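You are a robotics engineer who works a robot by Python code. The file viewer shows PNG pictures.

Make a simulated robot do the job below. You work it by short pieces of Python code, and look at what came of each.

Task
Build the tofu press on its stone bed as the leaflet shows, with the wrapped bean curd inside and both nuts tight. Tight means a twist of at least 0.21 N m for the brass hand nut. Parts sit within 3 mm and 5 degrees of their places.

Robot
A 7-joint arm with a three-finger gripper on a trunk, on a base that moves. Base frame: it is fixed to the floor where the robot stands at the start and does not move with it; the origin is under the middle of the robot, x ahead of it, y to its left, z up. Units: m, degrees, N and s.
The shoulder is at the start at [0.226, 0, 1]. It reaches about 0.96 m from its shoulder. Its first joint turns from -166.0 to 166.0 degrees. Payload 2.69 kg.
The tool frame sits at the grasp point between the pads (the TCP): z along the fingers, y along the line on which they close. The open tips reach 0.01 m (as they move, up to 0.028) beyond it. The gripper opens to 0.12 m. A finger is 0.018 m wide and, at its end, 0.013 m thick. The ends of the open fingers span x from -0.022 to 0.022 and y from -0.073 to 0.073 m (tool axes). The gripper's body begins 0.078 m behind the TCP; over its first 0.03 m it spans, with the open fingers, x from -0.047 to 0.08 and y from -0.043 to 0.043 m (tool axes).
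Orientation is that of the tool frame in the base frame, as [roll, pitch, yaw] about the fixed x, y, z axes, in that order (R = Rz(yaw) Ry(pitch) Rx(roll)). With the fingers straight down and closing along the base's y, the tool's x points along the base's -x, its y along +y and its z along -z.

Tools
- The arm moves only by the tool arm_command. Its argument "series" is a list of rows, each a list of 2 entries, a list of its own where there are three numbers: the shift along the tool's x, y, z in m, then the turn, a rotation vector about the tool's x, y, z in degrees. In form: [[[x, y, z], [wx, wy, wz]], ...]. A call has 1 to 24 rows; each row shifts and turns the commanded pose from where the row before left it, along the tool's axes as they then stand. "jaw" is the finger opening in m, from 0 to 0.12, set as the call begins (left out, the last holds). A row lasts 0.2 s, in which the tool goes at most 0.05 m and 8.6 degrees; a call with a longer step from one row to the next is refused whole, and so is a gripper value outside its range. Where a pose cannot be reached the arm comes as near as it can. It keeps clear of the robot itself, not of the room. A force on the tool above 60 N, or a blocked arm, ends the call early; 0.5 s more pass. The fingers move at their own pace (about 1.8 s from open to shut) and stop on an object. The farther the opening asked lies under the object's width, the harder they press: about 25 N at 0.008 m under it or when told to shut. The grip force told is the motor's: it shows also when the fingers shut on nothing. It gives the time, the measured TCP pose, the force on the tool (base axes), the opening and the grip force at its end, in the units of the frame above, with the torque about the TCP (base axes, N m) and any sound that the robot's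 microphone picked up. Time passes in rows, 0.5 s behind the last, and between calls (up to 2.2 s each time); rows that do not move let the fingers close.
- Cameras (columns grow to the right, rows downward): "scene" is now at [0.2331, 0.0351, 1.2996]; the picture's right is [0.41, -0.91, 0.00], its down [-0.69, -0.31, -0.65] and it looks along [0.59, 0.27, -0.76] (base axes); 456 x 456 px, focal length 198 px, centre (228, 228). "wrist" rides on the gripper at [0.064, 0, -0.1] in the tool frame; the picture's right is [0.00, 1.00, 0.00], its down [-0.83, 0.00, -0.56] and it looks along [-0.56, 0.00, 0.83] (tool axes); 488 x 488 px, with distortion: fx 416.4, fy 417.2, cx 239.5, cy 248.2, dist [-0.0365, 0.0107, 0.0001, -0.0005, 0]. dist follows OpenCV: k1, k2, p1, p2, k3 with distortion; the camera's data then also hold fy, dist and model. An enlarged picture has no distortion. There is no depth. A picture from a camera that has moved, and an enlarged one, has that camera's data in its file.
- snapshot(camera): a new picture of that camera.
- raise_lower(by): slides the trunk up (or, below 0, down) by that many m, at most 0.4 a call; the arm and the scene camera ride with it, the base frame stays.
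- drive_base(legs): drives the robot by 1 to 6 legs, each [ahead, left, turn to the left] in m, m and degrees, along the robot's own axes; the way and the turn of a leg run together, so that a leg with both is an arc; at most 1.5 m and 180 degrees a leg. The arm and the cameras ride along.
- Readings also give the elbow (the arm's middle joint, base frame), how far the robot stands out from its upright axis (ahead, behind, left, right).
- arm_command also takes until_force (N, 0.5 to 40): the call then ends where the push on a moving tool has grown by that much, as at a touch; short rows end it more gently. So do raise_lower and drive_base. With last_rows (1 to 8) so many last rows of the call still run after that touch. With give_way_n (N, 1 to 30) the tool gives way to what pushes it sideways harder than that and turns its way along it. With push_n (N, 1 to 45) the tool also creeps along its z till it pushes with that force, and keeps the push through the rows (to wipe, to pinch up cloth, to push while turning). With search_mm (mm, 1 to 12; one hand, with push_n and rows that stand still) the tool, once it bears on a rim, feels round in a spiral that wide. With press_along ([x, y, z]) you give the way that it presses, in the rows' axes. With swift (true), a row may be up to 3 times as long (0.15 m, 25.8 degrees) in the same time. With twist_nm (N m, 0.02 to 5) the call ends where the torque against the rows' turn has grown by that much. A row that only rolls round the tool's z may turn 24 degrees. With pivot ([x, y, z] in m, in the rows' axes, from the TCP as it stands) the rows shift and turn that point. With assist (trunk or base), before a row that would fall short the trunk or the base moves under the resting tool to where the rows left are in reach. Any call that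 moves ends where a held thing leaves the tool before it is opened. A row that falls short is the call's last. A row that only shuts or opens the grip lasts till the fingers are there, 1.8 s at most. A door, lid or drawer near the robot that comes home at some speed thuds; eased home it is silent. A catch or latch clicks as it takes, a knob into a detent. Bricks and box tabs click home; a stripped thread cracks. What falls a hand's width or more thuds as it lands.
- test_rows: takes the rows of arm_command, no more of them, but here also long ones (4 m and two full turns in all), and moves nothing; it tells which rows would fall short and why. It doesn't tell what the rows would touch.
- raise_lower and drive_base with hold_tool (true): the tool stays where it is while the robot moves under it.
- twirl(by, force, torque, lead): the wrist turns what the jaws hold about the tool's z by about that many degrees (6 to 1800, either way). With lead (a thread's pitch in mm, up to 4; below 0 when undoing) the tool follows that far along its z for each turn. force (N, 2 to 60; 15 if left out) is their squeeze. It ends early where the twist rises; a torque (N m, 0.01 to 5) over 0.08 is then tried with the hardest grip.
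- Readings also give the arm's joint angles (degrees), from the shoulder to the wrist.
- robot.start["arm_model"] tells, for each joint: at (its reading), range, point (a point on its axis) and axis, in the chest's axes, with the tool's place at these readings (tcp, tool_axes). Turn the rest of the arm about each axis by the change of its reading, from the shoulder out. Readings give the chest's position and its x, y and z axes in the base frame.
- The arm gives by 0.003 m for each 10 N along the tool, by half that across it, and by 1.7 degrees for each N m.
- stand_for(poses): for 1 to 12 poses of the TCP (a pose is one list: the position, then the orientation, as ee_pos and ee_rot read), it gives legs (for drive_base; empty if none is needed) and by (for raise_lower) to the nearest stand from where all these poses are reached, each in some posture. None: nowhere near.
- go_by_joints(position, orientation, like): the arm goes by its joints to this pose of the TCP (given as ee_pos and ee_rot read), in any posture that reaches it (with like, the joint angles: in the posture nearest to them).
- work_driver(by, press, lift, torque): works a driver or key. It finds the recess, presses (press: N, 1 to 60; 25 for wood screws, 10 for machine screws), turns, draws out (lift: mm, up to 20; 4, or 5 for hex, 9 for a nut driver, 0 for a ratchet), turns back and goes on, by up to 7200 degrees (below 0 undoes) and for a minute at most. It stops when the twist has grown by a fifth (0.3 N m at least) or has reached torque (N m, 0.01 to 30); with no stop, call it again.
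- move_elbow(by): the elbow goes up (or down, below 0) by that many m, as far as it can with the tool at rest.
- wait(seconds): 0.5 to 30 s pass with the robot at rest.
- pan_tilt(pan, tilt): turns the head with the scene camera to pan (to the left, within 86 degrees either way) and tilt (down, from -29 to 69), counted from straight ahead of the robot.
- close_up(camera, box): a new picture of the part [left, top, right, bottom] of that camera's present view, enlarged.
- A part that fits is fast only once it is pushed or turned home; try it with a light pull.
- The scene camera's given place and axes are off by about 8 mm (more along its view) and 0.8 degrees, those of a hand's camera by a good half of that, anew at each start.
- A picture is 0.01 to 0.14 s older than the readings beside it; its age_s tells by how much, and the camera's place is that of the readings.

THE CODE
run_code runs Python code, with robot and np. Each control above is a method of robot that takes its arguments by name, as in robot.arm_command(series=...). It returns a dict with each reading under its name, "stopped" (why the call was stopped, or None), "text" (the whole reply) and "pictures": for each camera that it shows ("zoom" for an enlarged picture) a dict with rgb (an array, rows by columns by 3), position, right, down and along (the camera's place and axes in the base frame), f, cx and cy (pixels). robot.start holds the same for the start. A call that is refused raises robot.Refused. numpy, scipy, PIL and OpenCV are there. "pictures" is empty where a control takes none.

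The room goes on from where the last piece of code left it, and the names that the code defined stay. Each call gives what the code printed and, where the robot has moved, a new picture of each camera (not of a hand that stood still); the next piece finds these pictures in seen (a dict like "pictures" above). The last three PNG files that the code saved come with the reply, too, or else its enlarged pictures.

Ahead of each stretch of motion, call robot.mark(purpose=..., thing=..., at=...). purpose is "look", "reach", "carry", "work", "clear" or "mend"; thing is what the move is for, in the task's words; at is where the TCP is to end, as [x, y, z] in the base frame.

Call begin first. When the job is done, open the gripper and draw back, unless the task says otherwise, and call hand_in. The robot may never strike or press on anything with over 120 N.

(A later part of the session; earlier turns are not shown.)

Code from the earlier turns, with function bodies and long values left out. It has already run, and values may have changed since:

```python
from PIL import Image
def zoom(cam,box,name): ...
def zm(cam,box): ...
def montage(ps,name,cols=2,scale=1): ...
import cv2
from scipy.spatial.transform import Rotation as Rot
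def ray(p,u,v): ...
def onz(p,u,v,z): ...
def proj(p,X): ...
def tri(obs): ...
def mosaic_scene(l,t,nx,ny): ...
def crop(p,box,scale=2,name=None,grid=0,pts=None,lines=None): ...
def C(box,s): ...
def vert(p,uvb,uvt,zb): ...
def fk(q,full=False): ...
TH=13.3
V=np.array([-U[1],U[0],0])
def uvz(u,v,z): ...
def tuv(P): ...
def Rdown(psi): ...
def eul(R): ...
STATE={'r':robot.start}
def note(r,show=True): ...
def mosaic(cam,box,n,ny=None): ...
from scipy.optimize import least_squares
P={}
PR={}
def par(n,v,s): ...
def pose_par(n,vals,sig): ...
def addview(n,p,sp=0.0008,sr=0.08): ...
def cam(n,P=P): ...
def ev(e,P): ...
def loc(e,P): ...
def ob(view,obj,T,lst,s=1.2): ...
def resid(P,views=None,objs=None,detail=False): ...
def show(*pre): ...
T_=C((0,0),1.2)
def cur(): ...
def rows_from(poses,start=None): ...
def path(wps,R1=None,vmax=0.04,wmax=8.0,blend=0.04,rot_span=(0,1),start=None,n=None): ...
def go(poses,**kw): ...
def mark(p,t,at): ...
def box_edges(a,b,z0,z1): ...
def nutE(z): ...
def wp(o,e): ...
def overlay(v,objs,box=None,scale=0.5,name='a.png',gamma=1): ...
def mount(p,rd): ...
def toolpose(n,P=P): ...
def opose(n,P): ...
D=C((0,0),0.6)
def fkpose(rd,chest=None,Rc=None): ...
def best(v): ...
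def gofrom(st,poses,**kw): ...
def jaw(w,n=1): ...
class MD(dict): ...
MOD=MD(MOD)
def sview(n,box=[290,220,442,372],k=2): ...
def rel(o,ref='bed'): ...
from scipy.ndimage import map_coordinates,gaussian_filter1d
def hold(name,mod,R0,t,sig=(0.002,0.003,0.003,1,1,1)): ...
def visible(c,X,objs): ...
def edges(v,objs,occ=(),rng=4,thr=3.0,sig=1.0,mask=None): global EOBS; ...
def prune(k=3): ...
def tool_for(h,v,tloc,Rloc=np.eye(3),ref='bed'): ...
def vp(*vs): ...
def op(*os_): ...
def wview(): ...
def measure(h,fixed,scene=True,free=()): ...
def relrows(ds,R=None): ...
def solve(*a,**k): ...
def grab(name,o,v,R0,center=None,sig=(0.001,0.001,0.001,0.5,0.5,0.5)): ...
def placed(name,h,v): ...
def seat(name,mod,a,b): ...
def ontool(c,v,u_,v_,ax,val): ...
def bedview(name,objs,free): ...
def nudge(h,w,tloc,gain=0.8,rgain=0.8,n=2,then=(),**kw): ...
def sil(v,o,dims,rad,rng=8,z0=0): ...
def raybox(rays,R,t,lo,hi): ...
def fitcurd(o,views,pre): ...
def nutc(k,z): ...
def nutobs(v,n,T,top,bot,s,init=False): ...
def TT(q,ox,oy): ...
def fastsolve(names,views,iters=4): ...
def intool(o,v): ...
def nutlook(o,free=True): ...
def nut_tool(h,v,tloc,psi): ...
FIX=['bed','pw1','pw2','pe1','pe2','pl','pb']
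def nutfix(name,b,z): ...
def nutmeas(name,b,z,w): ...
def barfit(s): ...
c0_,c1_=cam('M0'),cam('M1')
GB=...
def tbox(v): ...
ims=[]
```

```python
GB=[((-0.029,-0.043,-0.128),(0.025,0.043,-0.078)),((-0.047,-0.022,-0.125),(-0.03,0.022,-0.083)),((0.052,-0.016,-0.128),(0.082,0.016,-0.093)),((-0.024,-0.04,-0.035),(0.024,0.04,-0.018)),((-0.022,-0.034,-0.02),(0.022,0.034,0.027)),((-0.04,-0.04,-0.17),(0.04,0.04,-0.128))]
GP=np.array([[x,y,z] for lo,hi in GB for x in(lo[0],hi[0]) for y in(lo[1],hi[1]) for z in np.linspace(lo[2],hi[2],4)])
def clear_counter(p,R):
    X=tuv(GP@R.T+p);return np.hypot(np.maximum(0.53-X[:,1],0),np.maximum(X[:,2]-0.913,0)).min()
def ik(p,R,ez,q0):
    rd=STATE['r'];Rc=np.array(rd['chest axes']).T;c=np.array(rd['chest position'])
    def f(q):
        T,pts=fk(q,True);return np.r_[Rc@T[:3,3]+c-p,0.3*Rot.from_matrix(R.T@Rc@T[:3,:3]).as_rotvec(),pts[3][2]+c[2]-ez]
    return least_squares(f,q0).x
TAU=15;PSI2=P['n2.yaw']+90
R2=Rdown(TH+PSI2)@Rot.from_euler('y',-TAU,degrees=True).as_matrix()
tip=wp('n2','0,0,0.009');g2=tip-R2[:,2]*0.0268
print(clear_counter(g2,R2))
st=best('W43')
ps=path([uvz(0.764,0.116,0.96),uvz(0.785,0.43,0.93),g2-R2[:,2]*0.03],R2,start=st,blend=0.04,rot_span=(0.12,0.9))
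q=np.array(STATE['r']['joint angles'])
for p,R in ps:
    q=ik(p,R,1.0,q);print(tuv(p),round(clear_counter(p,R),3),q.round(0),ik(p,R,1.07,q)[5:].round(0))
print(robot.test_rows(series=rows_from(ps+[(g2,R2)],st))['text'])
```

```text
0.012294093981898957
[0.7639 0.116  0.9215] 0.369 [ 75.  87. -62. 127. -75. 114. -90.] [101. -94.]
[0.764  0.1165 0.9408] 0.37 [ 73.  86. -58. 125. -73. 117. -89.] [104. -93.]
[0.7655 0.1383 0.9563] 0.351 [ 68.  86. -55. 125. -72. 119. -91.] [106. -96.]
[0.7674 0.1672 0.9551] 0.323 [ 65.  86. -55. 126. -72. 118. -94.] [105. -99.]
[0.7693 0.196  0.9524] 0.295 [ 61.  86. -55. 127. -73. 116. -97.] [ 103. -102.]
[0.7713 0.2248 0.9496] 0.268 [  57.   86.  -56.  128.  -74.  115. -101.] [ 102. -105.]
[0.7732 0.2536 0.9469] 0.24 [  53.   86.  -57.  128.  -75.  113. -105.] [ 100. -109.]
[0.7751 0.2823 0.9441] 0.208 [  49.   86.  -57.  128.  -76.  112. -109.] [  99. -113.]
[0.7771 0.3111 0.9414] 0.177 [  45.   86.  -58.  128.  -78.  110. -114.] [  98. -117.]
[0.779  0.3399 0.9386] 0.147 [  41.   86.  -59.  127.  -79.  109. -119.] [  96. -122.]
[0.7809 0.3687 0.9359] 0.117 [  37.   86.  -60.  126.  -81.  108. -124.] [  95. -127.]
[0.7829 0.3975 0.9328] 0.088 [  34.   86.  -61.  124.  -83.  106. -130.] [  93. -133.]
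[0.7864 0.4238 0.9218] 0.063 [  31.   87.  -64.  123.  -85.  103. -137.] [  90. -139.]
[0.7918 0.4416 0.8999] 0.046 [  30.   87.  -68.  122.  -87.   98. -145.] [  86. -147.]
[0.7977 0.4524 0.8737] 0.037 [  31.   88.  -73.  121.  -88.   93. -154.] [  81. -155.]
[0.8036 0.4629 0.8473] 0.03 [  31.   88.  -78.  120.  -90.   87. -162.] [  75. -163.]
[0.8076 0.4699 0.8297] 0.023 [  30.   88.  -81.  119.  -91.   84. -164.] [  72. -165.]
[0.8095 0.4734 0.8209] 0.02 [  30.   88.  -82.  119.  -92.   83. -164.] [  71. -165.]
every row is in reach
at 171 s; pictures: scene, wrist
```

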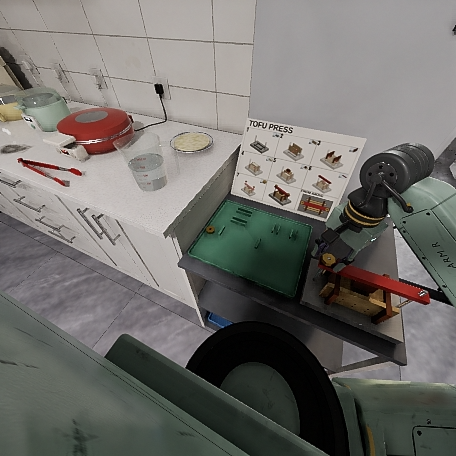

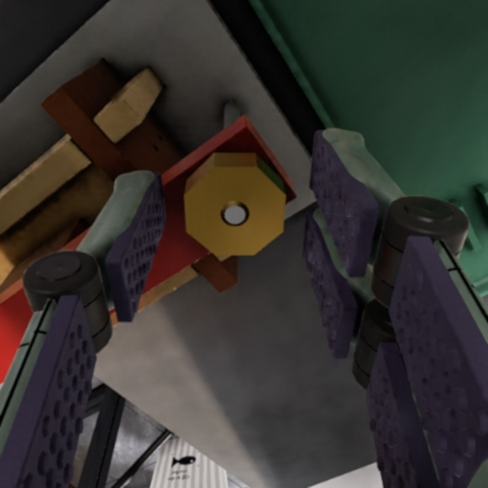

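```python
mark('reach','second brass hand nut',g2)
ps=path([uvz(0.764,0.116,0.965),uvz(0.785,0.43,0.93),g2-R2[:,2]*0.025],R2,start=st,blend=0.04,vmax=0.035,rot_span=(0.12,0.9))
r=gofrom(st,ps,jaw=0.038)
w=nutlook('n2')
overlay(w,['n2'],scale=0.6,gamma=0.8)
Image.fromarray(zm('scene',[170,170,260,260])['rgb']).resize((800,800)).save('b.png')
```

```text
t 175.4 uvz [0.8107 0.478  0.8152] rot [-180.0, 15.1, -93.5] F [-0.5, 0.2, -0.1] T [0.01, -0.02, -0.01] gap 0.0382 0.0 stop None
  q [29.9, 92.1, -84.7, 118.4, -89.6, 79.1, -164.1] elbow [0.7187, 0.23, 1.0147] chest [0.2639, 0.277, 1.0004] [0.1403, 0.2453, 13.4]
W44 8 (array([ 0.7848,  0.583 , 49.9604]), array([-15.1358,  -0.0031,   0.1622]))
at 175 s; pictures: scene, wrist, a.png, b.png
```

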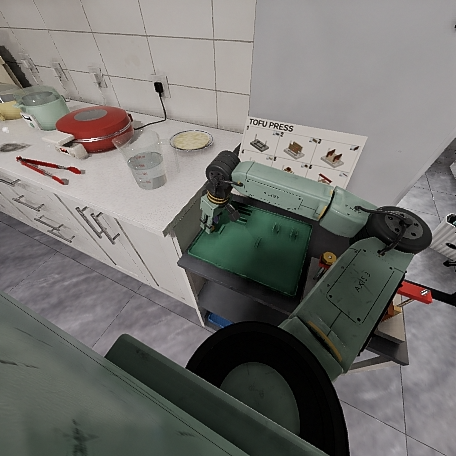

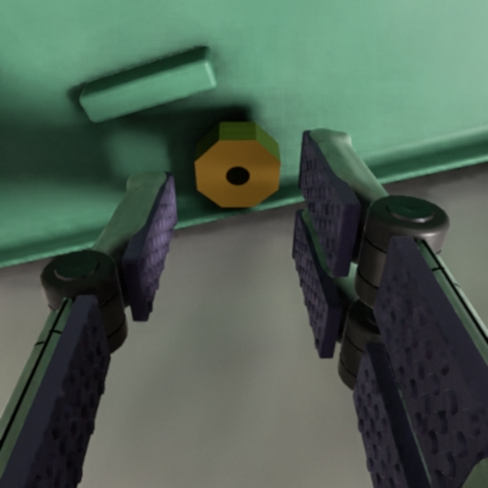

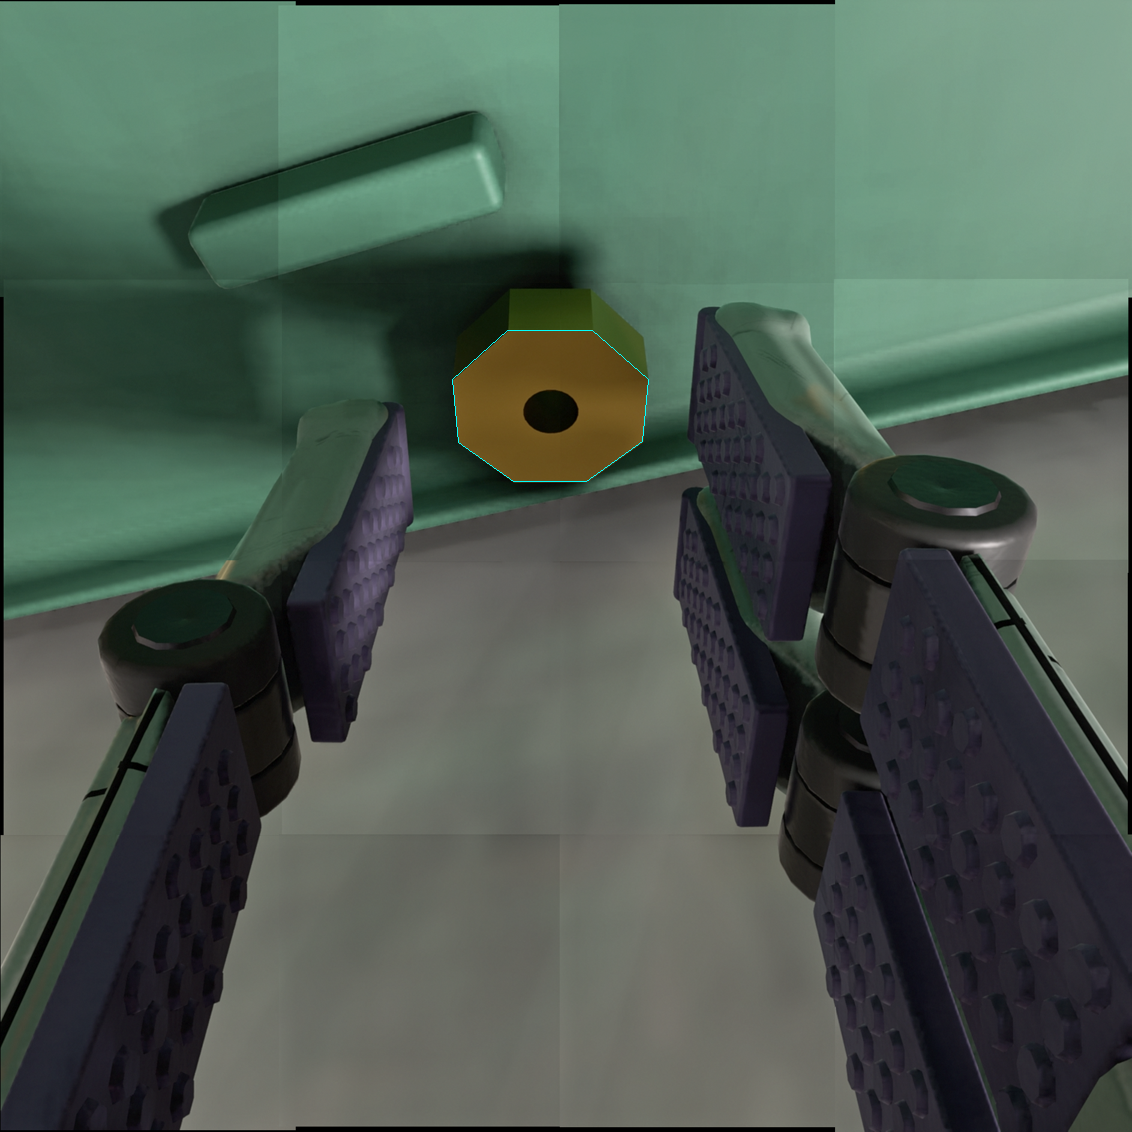

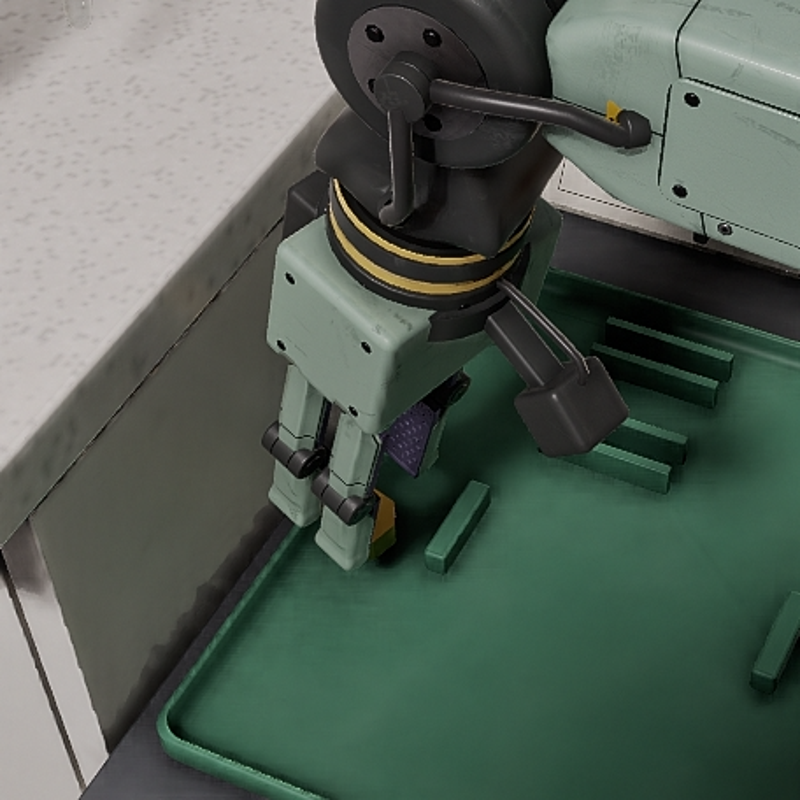

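```python
for q in [(1000,402),(450,520)]:
    o,d=ray(cam('W44'),*D(*q));print('rim top',tuv(o+d*(0.5115-o@V)/(d@V)))
rows=[[[0.0004,0.0003,0.004],[0,0,0]]]+[[[0,0,z],[0,0,0]] for z in (0.005,0.005,0.004,0.003,0.002,0.0012)]
r=note(robot.arm_command(series=rows,until_force=2.5))
w=nutlook('n2');Rt,t=toolpose(w);print(tuv(t+Rt[:,2]*0.0265)[2]-P['tray'],clear_counter(t,Rt))
overlay(w,['n2'],(500,400,1400,1200),0.7,gamma=0.8)
Image.fromarray(zm('scene',[185,195,245,255])['rgb']).resize((700,700)).save('b.png')
```

```text
rim top [0.7443 0.5115 0.7666]
rim top [0.8403 0.5115 0.7657]
t 177.1 uvz [0.8128 0.4808 0.7928] rot [-180.0, 15.1, -93.6] F [-0.3, 0.4, 0.8] T [-0.02, 0.0, 0.02] gap 0.0382 0.0 stop None
  q [29.4, 90.7, -87.3, 118.1, -92.2, 77.4, -163.9] elbow [0.7193, 0.2336, 1.0055] chest [0.2639, 0.277, 1.0004] [0.1403, 0.2453, 13.4]
W45 7 (array([-1.0146,  1.2702, 26.8557]), array([-15.1117,   0.0026,   0.1285]))
0.01007822094116817 0.013567243776198779
at 177 s; pictures: scene, wrist, a.png, b.png
```

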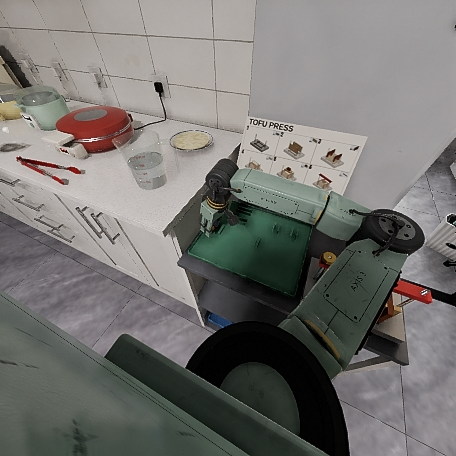

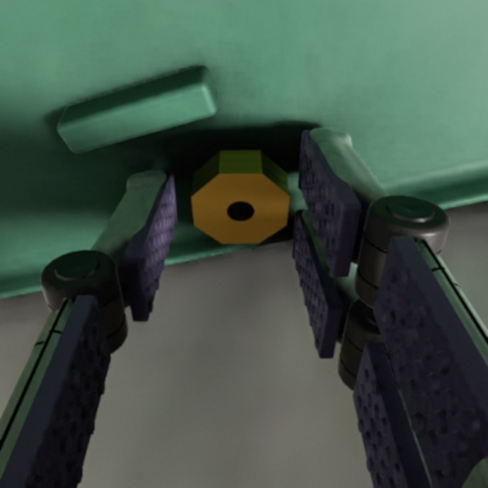

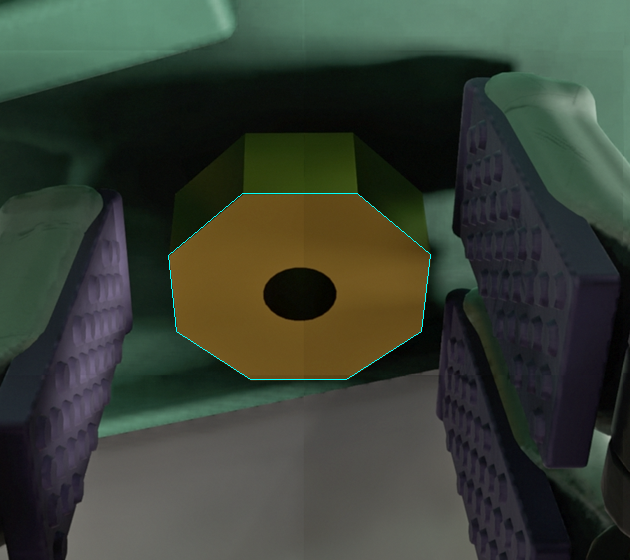

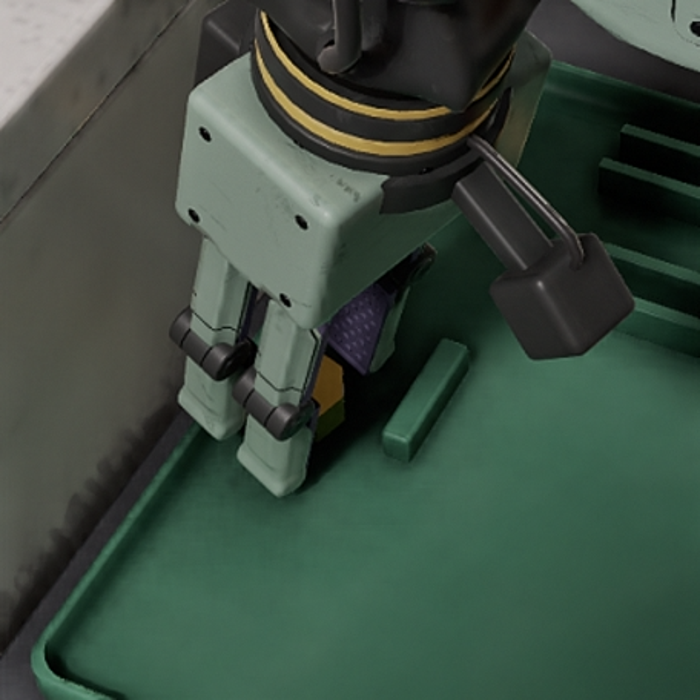

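```python
r=note(robot.arm_command(series=[[[-0.0012,0.0006,0.0011],[0,0,0]],[[0,0,0.0011],[0,0,0]]],until_force=2.5))
w=nutlook('n2');Rt,t=toolpose(w);print(tuv(t+Rt[:,2]*0.0265)[2]-P['tray'],clear_counter(t,Rt));WG=w
if -1<intool('n2',w)[0][0]<1.7:
    grab('hn2','n2',w,Rt.T@opose('n2',P)[0]); r=jaw(0.0); w=wview()
    for rg in (20,8,5): edges(w,['hn2@'+w],[],rg,2,1.0); solve(op('hn2'),[w])
    print(intool('hn2@'+w,w))
overlay(w,[],(500,400,1400,1200),0.6);
```

```text
t 177.8 uvz [0.8111 0.4827 0.7902] rot [179.8, 15.1, -93.8] F [-0.4, -1.1, 0.0] T [0.01, 0.03, 0.0] gap 0.0382 0.1 stop None
  q [29.1, 90.6, -87.6, 118.0, -92.5, 77.3, -163.6] elbow [0.7178, 0.2362, 1.0063] chest [0.2639, 0.277, 1.0003] [0.1403, 0.2453, 13.4]
W46 8 (array([-0.221 ,  0.0196, 24.427 ]), array([-15.1252,  -0.0248,   0.2043]))
0.007941104774586982 0.011836429301692708
t 178.6 uvz [0.811  0.4827 0.7902] rot [179.8, 15.1, -93.8] F [-0.3, 0.0, -0.1] T [-0.01, 0.04, 0.04] gap 0.0293 24.7 stop None
  q [29.1, 90.5, -87.6, 118.0, -92.5, 77.3, -163.6] elbow [0.7178, 0.2362, 1.0063] chest [0.2639, 0.277, 1.0004] [0.1403, 0.2453, 13.4]
(array([-0.2346, -0.0894, 24.5237]), array([-15.0416,   0.0098,   0.3099]))
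at 179 s; pictures: scene, wrist, a.png
```

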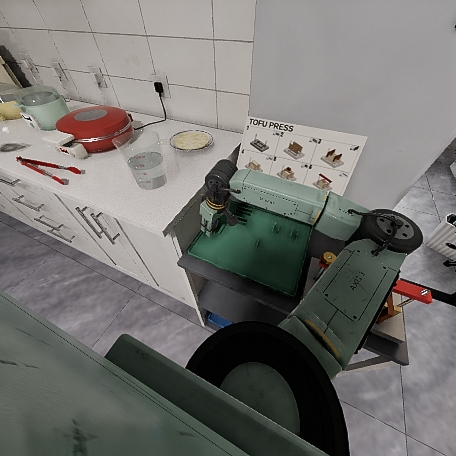

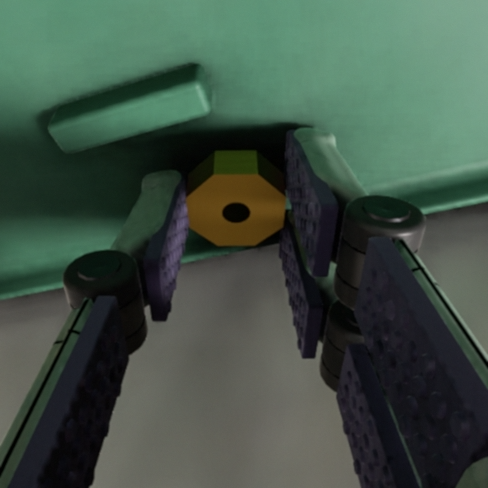

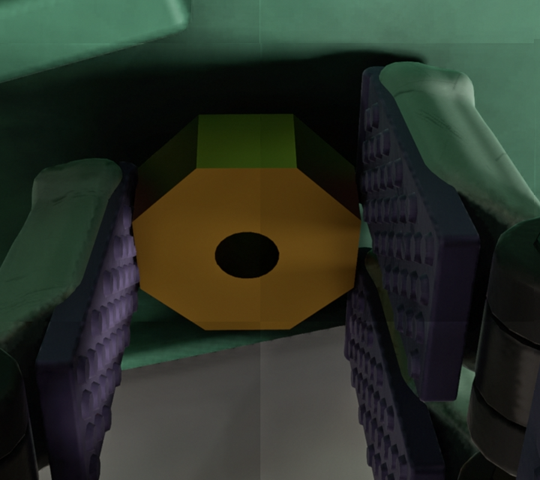

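```python
def level_tool(h,v,tloc,dyaw=0,gain=1):
    t,e=rel(h+'@'+v); return tool_for(h,v,tloc,Rot.from_euler('xyz',[e[0]*(1-gain),e[1]*(1-gain),e[2]+dyaw],degrees=True).as_matrix())
st=best(WG); p,R=level_tool('hn2',WG,[0,-P['rb'],P['rh']+0.005],-88)
ps=path([st[0]-st[1][:,2]*0.07,uvz(0.775,0.25,0.96),p+[0,0,0.03],p],R,start=st,blend=0.04,vmax=0.04,rot_span=(0.1,0.85))
print(len(ps),min(clear_counter(*x) for x in ps));tr=robot.test_rows(series=rows_from(ps,st))['text'];print(tr)
if 'every row' in tr:
    mark('carry','second brass hand nut',p-[0,0,0.0155])
    r=gofrom(st,ps)
    w=measure('hn2',FIX);print(intool('hn2@'+w,w))
    overlay('S'+w[1:],['hn2@'+w],(612,230,912,530),2,'a.png',0.7);overlay(w,['hn2@'+w,'pb','pe1'],scale=0.5,name='b.png');
```

```text
19 0.015078889102579263
every row is in reach
t 182.9 uvz [ 0.7577 -0.0848  0.9347] rot [-180.0, 15.2, 178.4] F [0.1, -0.2, -0.9] T [-0.01, -0.04, 0.01] gap 0.0293 25.3 stop None
  q [103.4, 93.1, -65.8, 119.3, -83.3, 96.7, -147.8] elbow [0.3941, -0.0604, 1.0363] chest [0.2639, 0.277, 1.0003] [0.1403, 0.2453, 13.4]
W48 [19, 55] (array([   0.459 , -101.2001,  124.6676]), array([  -0.108 ,   -0.0797, -104.5205])) [ 0.7579 -0.0858  0.9345]
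(array([-0.1761, -0.0933, 24.4047]), array([-15.1517,   0.0214,   0.3457]))
at 183 s; pictures: scene, wrist, a.png, b.png
```

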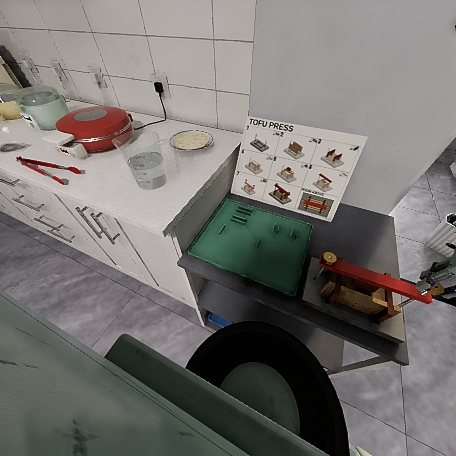

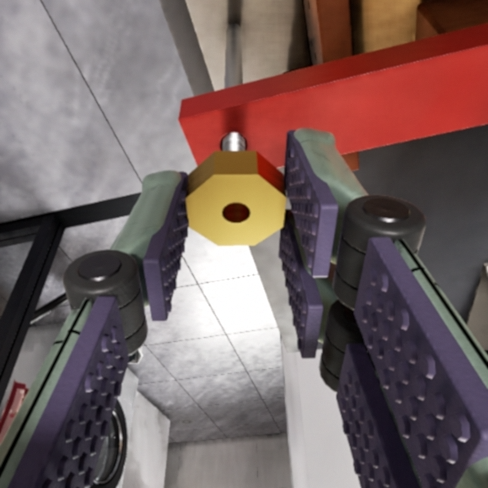

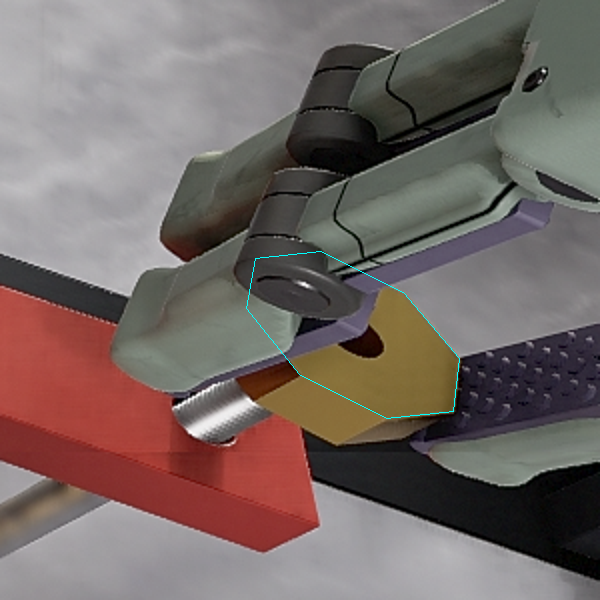

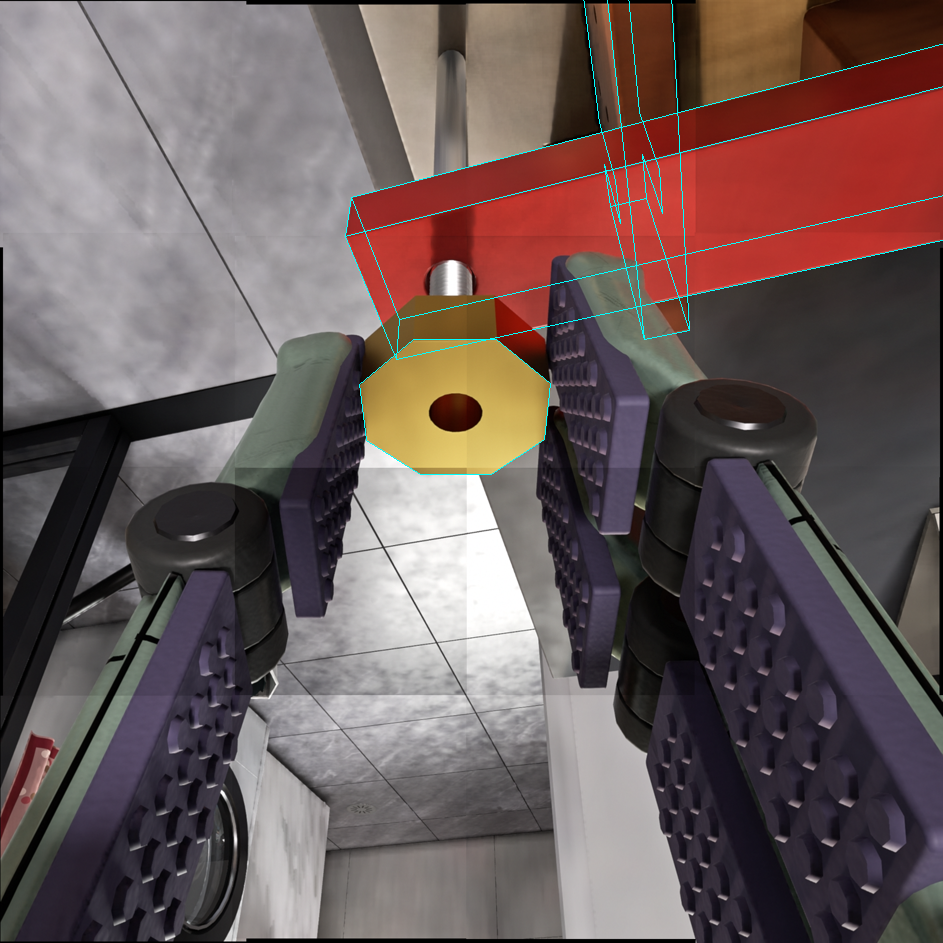

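```python
r=note(robot.arm_command(series=relrows([(-0.3,-0.5,-1.5),(0,0,-2),(0,0,-1.5),(0,0,-1.5),(0,0,-2),(0,0,-2),(0,0,-2),(0,0,-1.5)]+[(0,0,-1.0)]*6),until_force=3))
w=measure('hn2',FIX);print(intool('hn2@'+w,w))
overlay(w,[],(600,500,1250,1100),0.8,gamma=0.7);
```

```text
t 186.1 uvz [ 0.7567 -0.0863  0.917 ] rot [-180.0, 15.1, 178.4] F [-0.1, -1.8, -1.0] T [-0.02, 0.04, -0.01] gap 0.0293 24.9 stop stopped in row 14: the force on the tool changed by as much as was asked; the commanded pose now lies on the row's line, as far along as the tool got
  q [103.9, 91.8, -67.5, 120.3, -85.0, 95.7, -147.7] elbow [0.3912, -0.0582, 1.021] chest [0.2639, 0.2769, 1.0003] [0.1403, 0.2453, 13.4]
W49 [24, 51] (array([   0.0466, -101.8365,  108.4025]), array([  -0.0824,    0.0165, -104.6028])) [ 0.7576 -0.0865  0.9182]
(array([-0.0903, -0.1064, 24.3454]), array([-15.1515,   0.0739,   0.3455]))
at 186 s; pictures: scene, wrist, a.png
```

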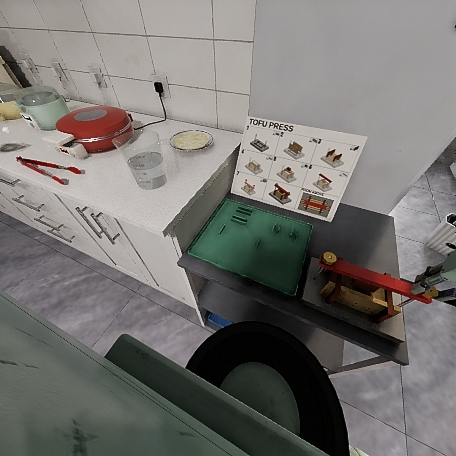

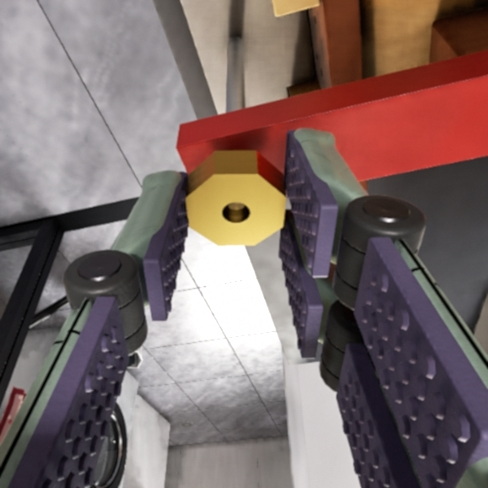

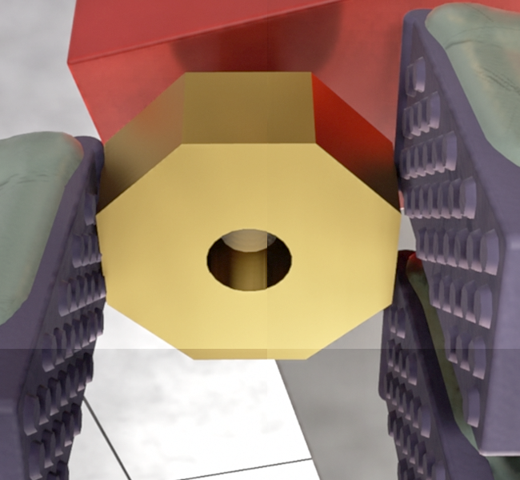

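```python
placed('nR','hn2','W49')
tg=wp('bed','0,-rb,0.1084+0.0318')
mark('reach','second brass hand nut',tg)
r=jaw(0.039)
st=best('W49');psi=rel('nR')[1][2]+90+P['bed.yaw']
r=gofrom(st,path([tg],Rdown(TH+psi),start=st,wmax=5))
w=measure(None,FIX);nutmeas('nR','-rb',0.1084,w)
overlay(w,['nR'],(500,400,1400,1200),0.6);
```

```text
t 186.6 uvz [ 0.7585 -0.0845  0.9186] rot [-180.0, 15.1, 178.4] F [0.1, 0.6, -0.7] T [-0.04, 0.0, -0.03] gap 0.0392 0.0 stop None
  q [103.7, 91.9, -67.6, 120.3, -85.0, 95.7, -147.6] elbow [0.3943, -0.0612, 1.0246] chest [0.2639, 0.277, 1.0003] [0.1403, 0.2453, 13.4]
t 188.2 uvz [ 0.7644 -0.0864  0.9174] rot [-179.8, -0.2, 178.7] F [0.1, 0.4, -0.2] T [-0.03, 0.01, 0.01] gap 0.0392 0.0 stop None
  q [96.5, 101.6, -75.3, 108.2, -74.2, 100.2, -150.8] elbow [0.4378, -0.0426, 1.0809] chest [0.2644, 0.276, 0.9995] [0.1403, 0.2453, 13.4]
W50 [24, 54]  [ 0.7646 -0.088   0.9169]
nR (8, 5) (array([   0.0801, -101.8992,  108.3554]), array([ -0.025 ,   0.1007, -14.7607])) (array([ 0.6092, -0.4111, 22.3359]), array([ 0.0837, -0.1186, -0.2645]))
at 188 s; pictures: scene, wrist, a.png
```

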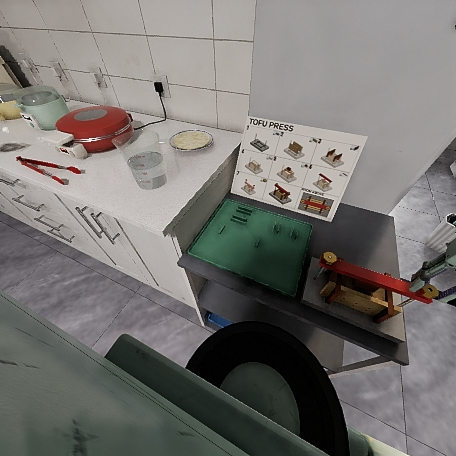

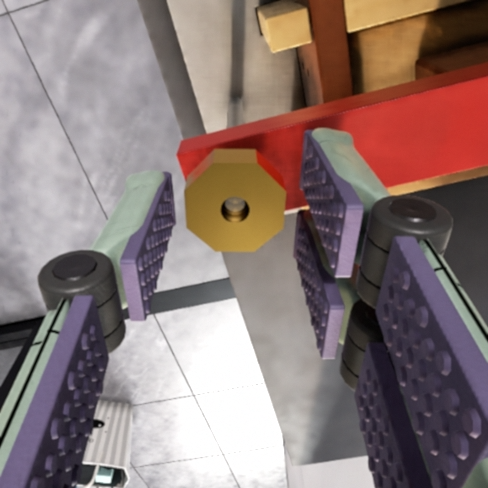

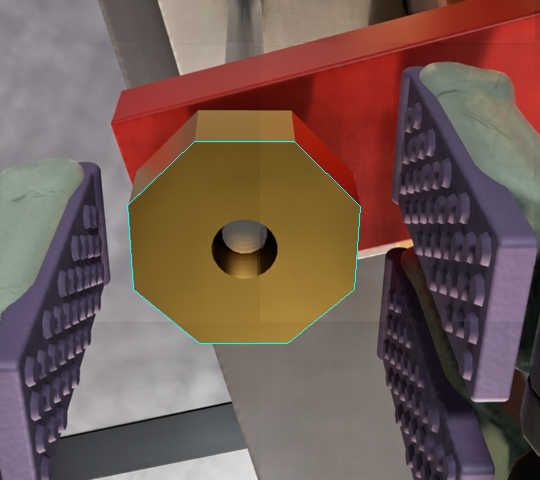

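```python
mark('work','second brass hand nut',wp('bed','0,-rb,0.1045+0.0318'))
r=note(robot.arm_command(series=[[[0.0004,-0.0003,0.0003],[0,0,0]]],jaw=0.0))
r=note(robot.arm_command(series=[[[0,0,0.00125*22.5/360],[0,0,22.5]]]*12,push_n=3,twist_nm=0.15))
w=measure(None,FIX);nutmeas('nR','-rb',0.1075,w)
overlay(w,['nR'],(500,400,1400,1200),0.6);
```

```text
t 189.0 uvz [ 0.763  -0.0871  0.9166] rot [-179.9, -0.2, 178.7] F [1.3, 0.3, 0.1] T [0.04, -0.03, -0.02] gap 0.0294 24.7 stop None
  q [96.6, 101.5, -75.2, 108.3, -74.2, 100.2, -150.8] elbow [0.4395, -0.046, 1.0795] chest [0.2645, 0.2761, 0.9995] [0.1403, 0.2453, 13.4]
t 192.1 uvz [ 0.7642 -0.0865  0.9152] rot [-180.0, 0.1, -91.2] F [-1.1, 2.2, 2.8] T [0.0, 0.02, 0.03] gap 0.0294 25.8 stop None
  q [99.0, 112.6, -83.0, 108.6, -66.3, 89.1, 115.3] elbow [0.4244, -0.026, 1.1416] chest [0.2653, 0.2776, 1.0] [0.1403, 0.2452, 13.4]
W51 [36, 54]  [ 0.7637 -0.0882  0.916 ]
nR (8, 1) (array([   0.0552, -101.8117,  107.2806]), array([ -0.0058,  -0.0046, -14.4736])) (array([ 0.0441, -0.1038, 22.3546]), array([-0.223 , -0.0039, -0.1895]))
at 192 s; pictures: scene, wrist, a.png
```

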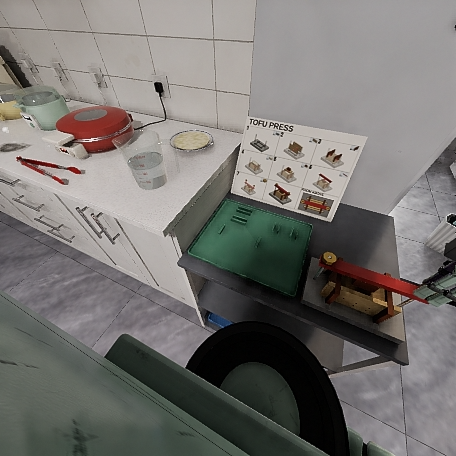

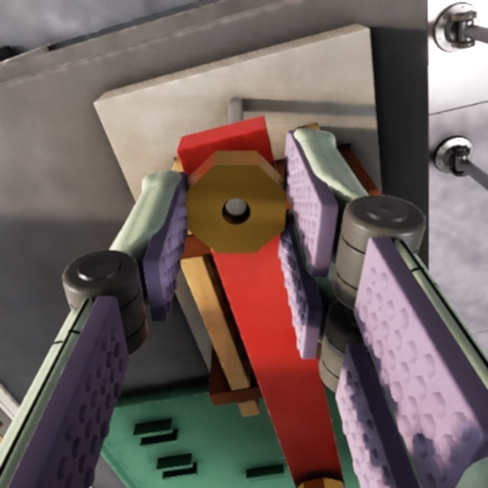

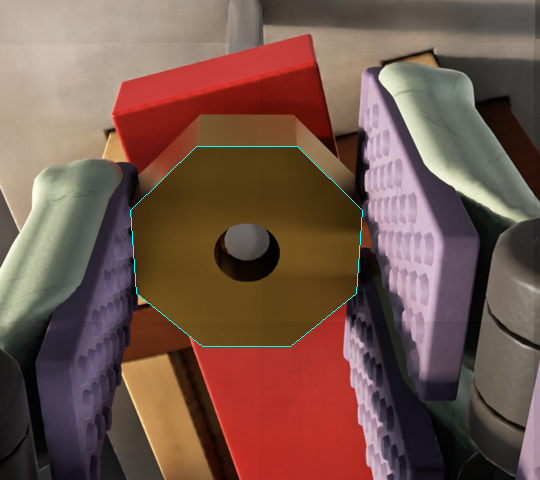

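```python
r=note(robot.twirl(by=1110,force=15,lead=1.25,torque=0.3));print(r['text'])
w=measure(None,FIX,free=['pb']);print(rel('pb'));nutmeas('nR','-rb',0.1073-r['fingers rolled']/360*0.00125,w);barfit('S'+w[1:])
overlay(w,['pb','nR'],None,0.5,gamma=0.7);overlay('S'+w[1:],[],(50,100,912,750),1.0,'b.png',0.7);
```

```text
t 246.5 uvz [ 0.7625 -0.0866  0.9121] rot [-179.4, 0.3, 118.4] F [-0.6, -0.7, -0.3] T [0.0, 0.04, 0.03] gap 0.0457 0.1 stop None
  q [92.3, 88.4, -66.5, 108.9, -83.9, 113.3, -87.6] elbow [0.4637, -0.0463, 1.0047] chest [0.2656, 0.2769, 1.0021] [0.1403, 0.2453, 13.4]
clock: 246.5
ee_pos: [0.762, 0.0911, 0.9121]
ee_rot: [-179.4, 0.3, 118.4]
force: [-0.6, -0.7, -0.3]
mean force: [0.19, 0.03, 0.22]
wrist_torque: [0.0, 0.04, 0.03]
finger_gap: 0.0457
grip_force: 0.1
joint angles: [92.3, 88.4, -66.5, 108.9, -83.9, 113.3, -87.6]
elbow: [0.4637, -0.0463, 1.0047]
trunk travel left (down, up): [-0.578, 0.035]
robot x, y, heading: [0.1403, 0.2453, 13.4]
stands out: [0.616, 0.306, 0.306, 0.42]
chest position: [0.2656, 0.2769, 1.0021]
chest axes: [[0.9728, 0.2314, 0.0], [-0.2314, 0.9728, 0.0], [0.0, 0.0, 1.0]]
head pan, tilt: [24.5, 49.3]
fingers rolled: 1110.0
strokes: 8
W52 [23, 49]  [ 0.7636 -0.088   0.913 ]
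(array([-0.1279,  0.2206, 89.5829]), array([ 0.2395, -0.2564,  0.2987]))
nR (0, 1) (array([   0.0007, -101.9494,  103.5411]), array([ 0.0006,  0.0056, 15.1807])) (array([-0.2246,  0.2586, 23.1185]), array([ 0.4199, -0.6254,  0.0386]))
S52 (array([-0.1092,  0.1085, 89.6119]), array([-0.0169, -0.0325,  0.1463]))
at 247 s; pictures: scene, wrist, a.png, b.png
```

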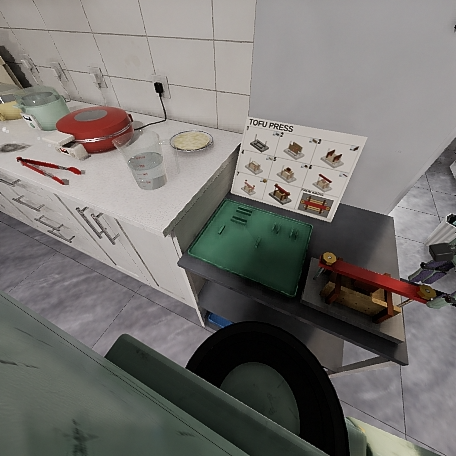

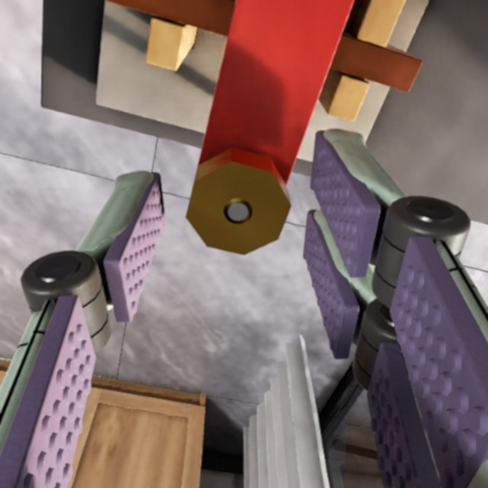

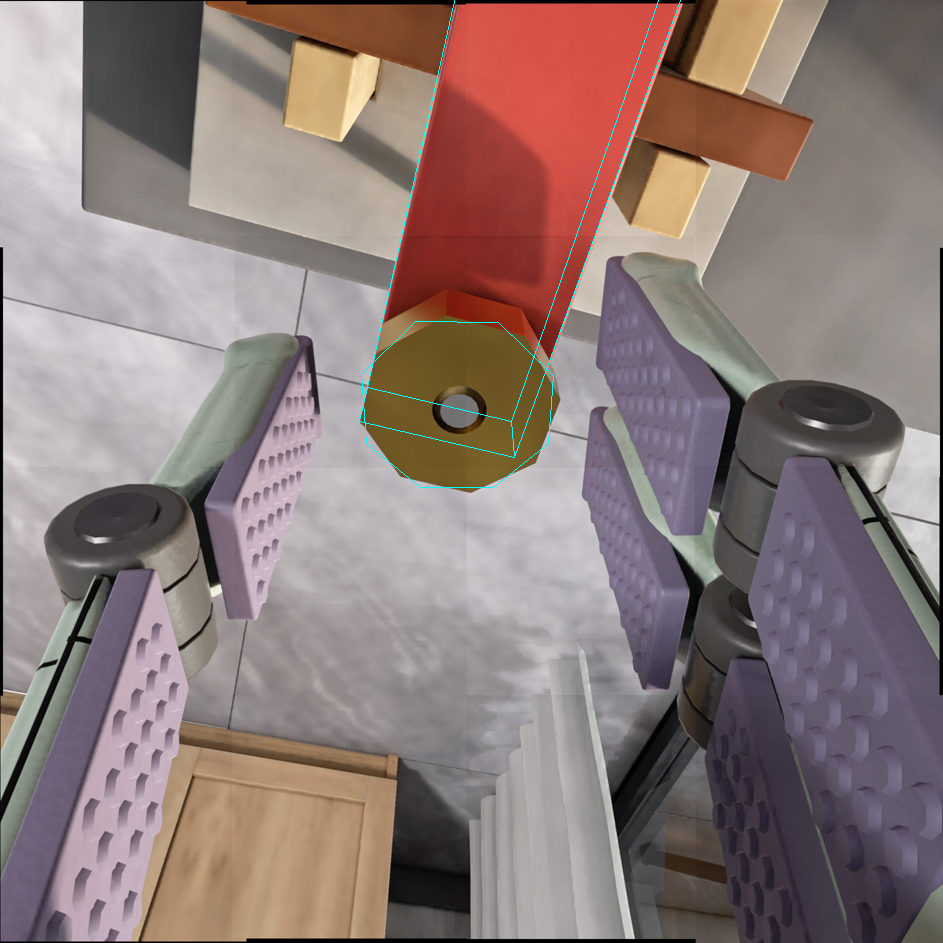

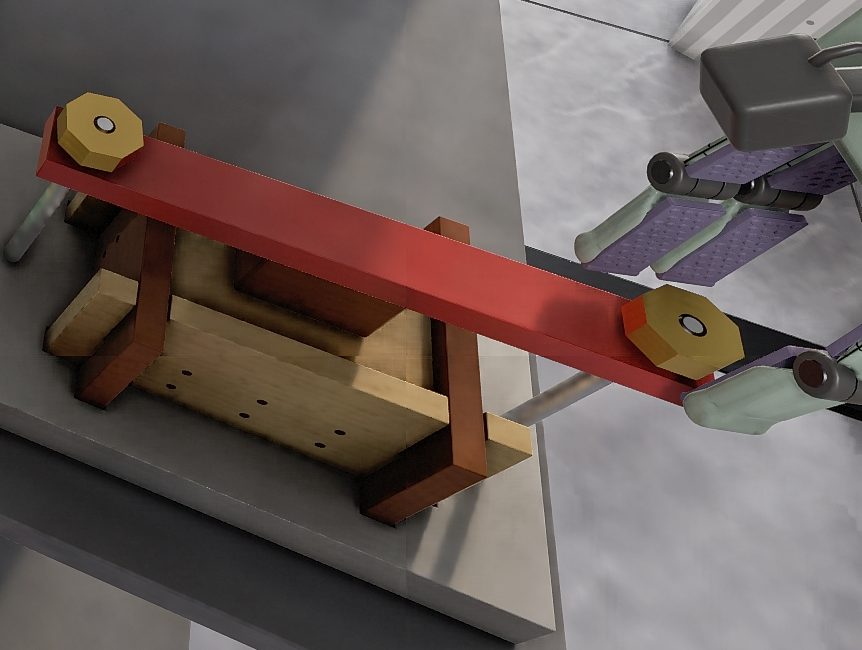

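```python
def nutmeas(name,b,z,w,dy=None):
    nutfix(name,b,z); y=(eul(toolpose(w)[0])[2]-TH+22.5)%45-22.5; s='S'+w[1:]
    if dy is None:
        c=cam(w);im=cv2.GaussianBlur(c['rgb'].astype(np.float32),(0,0),2);g=np.sqrt((cv2.Sobel(im,-1,1,0)**2+cv2.Sobel(im,-1,0,1)**2).sum(2));g=cv2.GaussianBlur(np.sqrt(g),(0,0),2);sc=[]
        for d in np.arange(-22,23):
            P[name+'.yaw']=y+d;q=proj(c,np.concatenate([np.linspace(wp(name,a),wp(name,b_),20) for a,b_ in MOD[name]]));sc.append(map_coordinates(g,[q[:,1],q[:,0]],order=1).mean())
        dy=np.arange(-22,23)[np.argmax(sc)]
    par(name+'.yaw',y+dy,10)
    for rg in (16,8,5):
        n=edges(w,[name],[],rg,2,1.0),edges(s,[name],[],max(3,rg//3),2,0.6); solve(op(name)+vp(w,s),[w,s])
    print(name,n,rel(name),intool(name,w))
nutmeas('nR','-rb',0.1037,'W52')
for s in ('S41','S43','S48','S50','S51','S52'):
    for rg in (6,4):
        edges(s,FIX,[],rg,2,0.7); solve(vp(s),[s],FIX[:5])
    barfit(s)
ims=[]
for s in ('S41','S43','S50','S52'):
    q=proj(cam(s),wp('bed','0,0,0.085'))[0].round().astype(int);ims.append(overlay(s,[],(q[0]-120,q[1]-90,q[0]+120,q[1]+90),2.3,None,0.6))
montage(ims,'a.png')
```

```text
nR (8, 7) (array([   0.2437, -102.0374,  103.4341]), array([-0.0332,  0.0433, -0.3038])) (array([-0.3466,  0.5303, 23.2761]), array([  0.5107,  -0.4328, -15.4448]))
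S41 (array([-0.1115,  0.0984, 89.5865]), array([-0.1207,  0.4467,  0.041 ]))
S43 (array([ 0.0199, -0.0269, 89.6939]), array([-0.2536,  0.4043,  0.2719]))
S48 (array([ 0.0089,  0.0331, 89.7396]), array([-0.2365,  0.1654,  0.2685]))
S50 (array([ 0.0439,  0.0099, 89.7766]), array([-0.1497,  0.1937,  0.2862]))
S51 (array([ 0.027 ,  0.0258, 89.7589]), array([-0.1728,  0.2851,  0.2781]))
S52 (array([-0.1157,  0.1007, 89.6084]), array([-0.0033, -0.022 ,  0.1577]))
at 247 s; pictures: a.png
```

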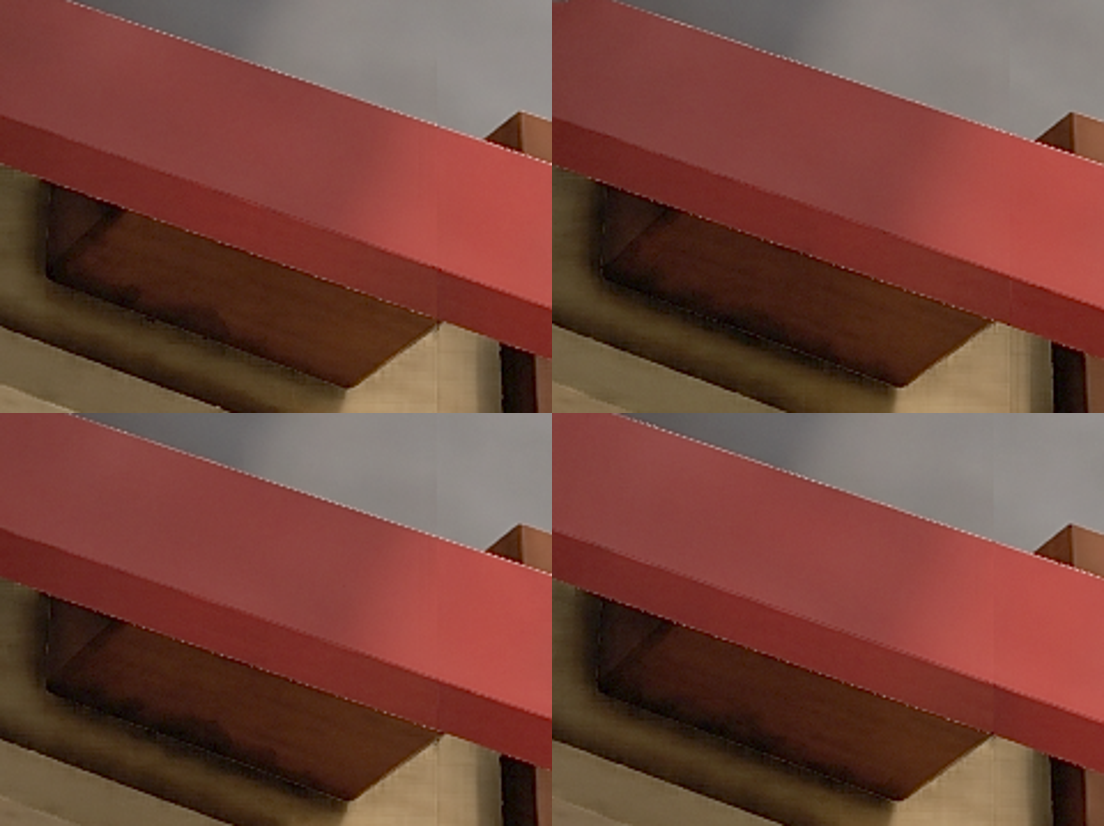

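```python
st=best('W52');psi=rel('nR')[1][2]-90+P['bed.yaw'];tg=wp('bed','0,-rb,0.1034+0.0322')
Rg=Rdown(TH+psi);lean=Rot.from_rotvec(0.3*np.cross([0,0,-1],st[1][:,2])).as_matrix()
mark('work','second brass hand nut',tg)
r=gofrom(st,path([tg],lean@Rg,start=st),jaw=0.038)
r=jaw(0.0)
def turn(deg,step,tw):
    a=STATE['r']['ee_rot'][2]
    r=note(robot.arm_command(series=[[[0,0,0.00125*step/360],[0,0,step]]]*int(round(deg/step)),twist_nm=tw))
    print('turned',round((a-r['ee_rot'][2]+20)%360-20,1),[l for l in r['text'].split('\n') if 'sound' in l or 'hear' in l]);return r
r=turn(96,4,0.15)
```

```text
t 247.3 uvz [ 0.7632 -0.0868  0.91  ] rot [-180.0, 0.2, 103.1] F [0.3, 0.1, -0.3] T [-0.03, 0.01, 0.0] gap 0.0378 0.0 stop None
  q [95.1, 94.8, -71.6, 109.1, -79.4, 105.8, -73.4] elbow [0.4444, -0.0495, 1.0428] chest [0.2656, 0.277, 1.0022] [0.1403, 0.2453, 13.4]
t 248.1 uvz [ 0.7639 -0.0881  0.912 ] rot [-179.9, -0.1, 103.2] F [1.6, -0.5, 2.0] T [0.01, 0.02, 0.02] gap 0.0295 25.2 stop None
  q [95.0, 94.7, -71.4, 108.8, -79.1, 105.9, -73.6] elbow [0.4494, -0.0477, 1.0426] chest [0.2656, 0.2769, 1.0023] [0.1403, 0.2453, 13.4]
t 249.0 uvz [ 0.7639 -0.0881  0.912 ] rot [-179.9, -0.1, 100.0] F [-0.2, -0.5, 0.3] T [0.06, -0.1, -0.12] gap 0.0295 24.9 stop stopped in row 3: the torque grew by the amount asked; the commanded pose is now the measured one
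  q [95.6, 96.6, -72.8, 108.8, -77.8, 104.0, -70.9] elbow [0.4433, -0.0491, 1.0534] chest [0.2656, 0.277, 1.002] [0.1403, 0.2453, 13.4]
turned 3.2 []
at 249 s; pictures: scene, wrist
```

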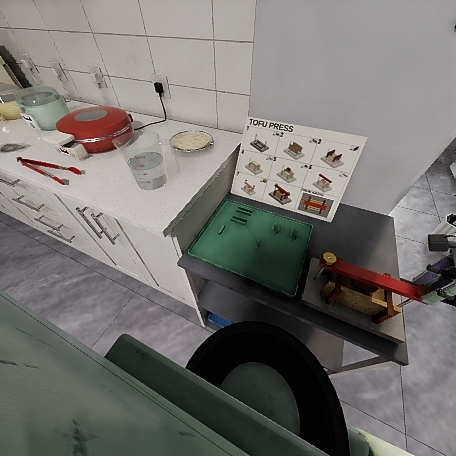

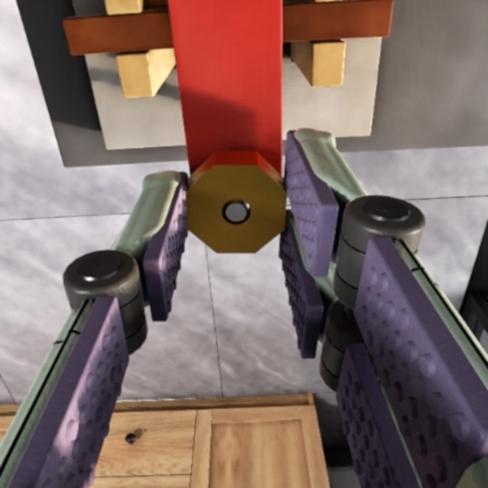

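```python
r=turn(4.5,1.5,0.5);print(r['text'])
```

```text
t 250.0 uvz [ 0.7638 -0.0881  0.912 ] rot [-180.0, -0.2, 96.2] F [0.2, -1.1, 1.4] T [-0.01, 0.04, 0.17] gap 0.0295 25.4 stop None
  q [97.1, 101.7, -76.4, 108.9, -74.3, 98.8, -68.3] elbow [0.4335, -0.0449, 1.0839] chest [0.2651, 0.2778, 1.0023] [0.1403, 0.2453, 13.4]
turned 3.8 []
clock: 250.0
ee_pos: [0.7636, 0.09, 0.912]
ee_rot: [-180.0, -0.2, 96.2]
force: [0.2, -1.1, 1.4]
wrist_torque: [-0.01, 0.04, 0.17]
finger_gap: 0.0295
grip_force: 25.4
joint angles: [97.1, 101.7, -76.4, 108.9, -74.3, 98.8, -68.3]
elbow: [0.4335, -0.0449, 1.0839]
joints allow a turn about the tool's z of: [90.0, -100.0]
trunk travel left (down, up): [-0.578, 0.035]
robot x, y, heading: [0.1403, 0.2453, 13.4]
stands out: [0.613, 0.306, 0.306, 0.418]
chest position: [0.2651, 0.2778, 1.0023]
chest axes: [[0.9728, 0.2314, 0.0001], [-0.2314, 0.9728, 0.0], [-0.0001, 0.0, 1.0]]
head pan, tilt: [24.5, 49.3]
at 250 s; pictures: scene, wrist
```

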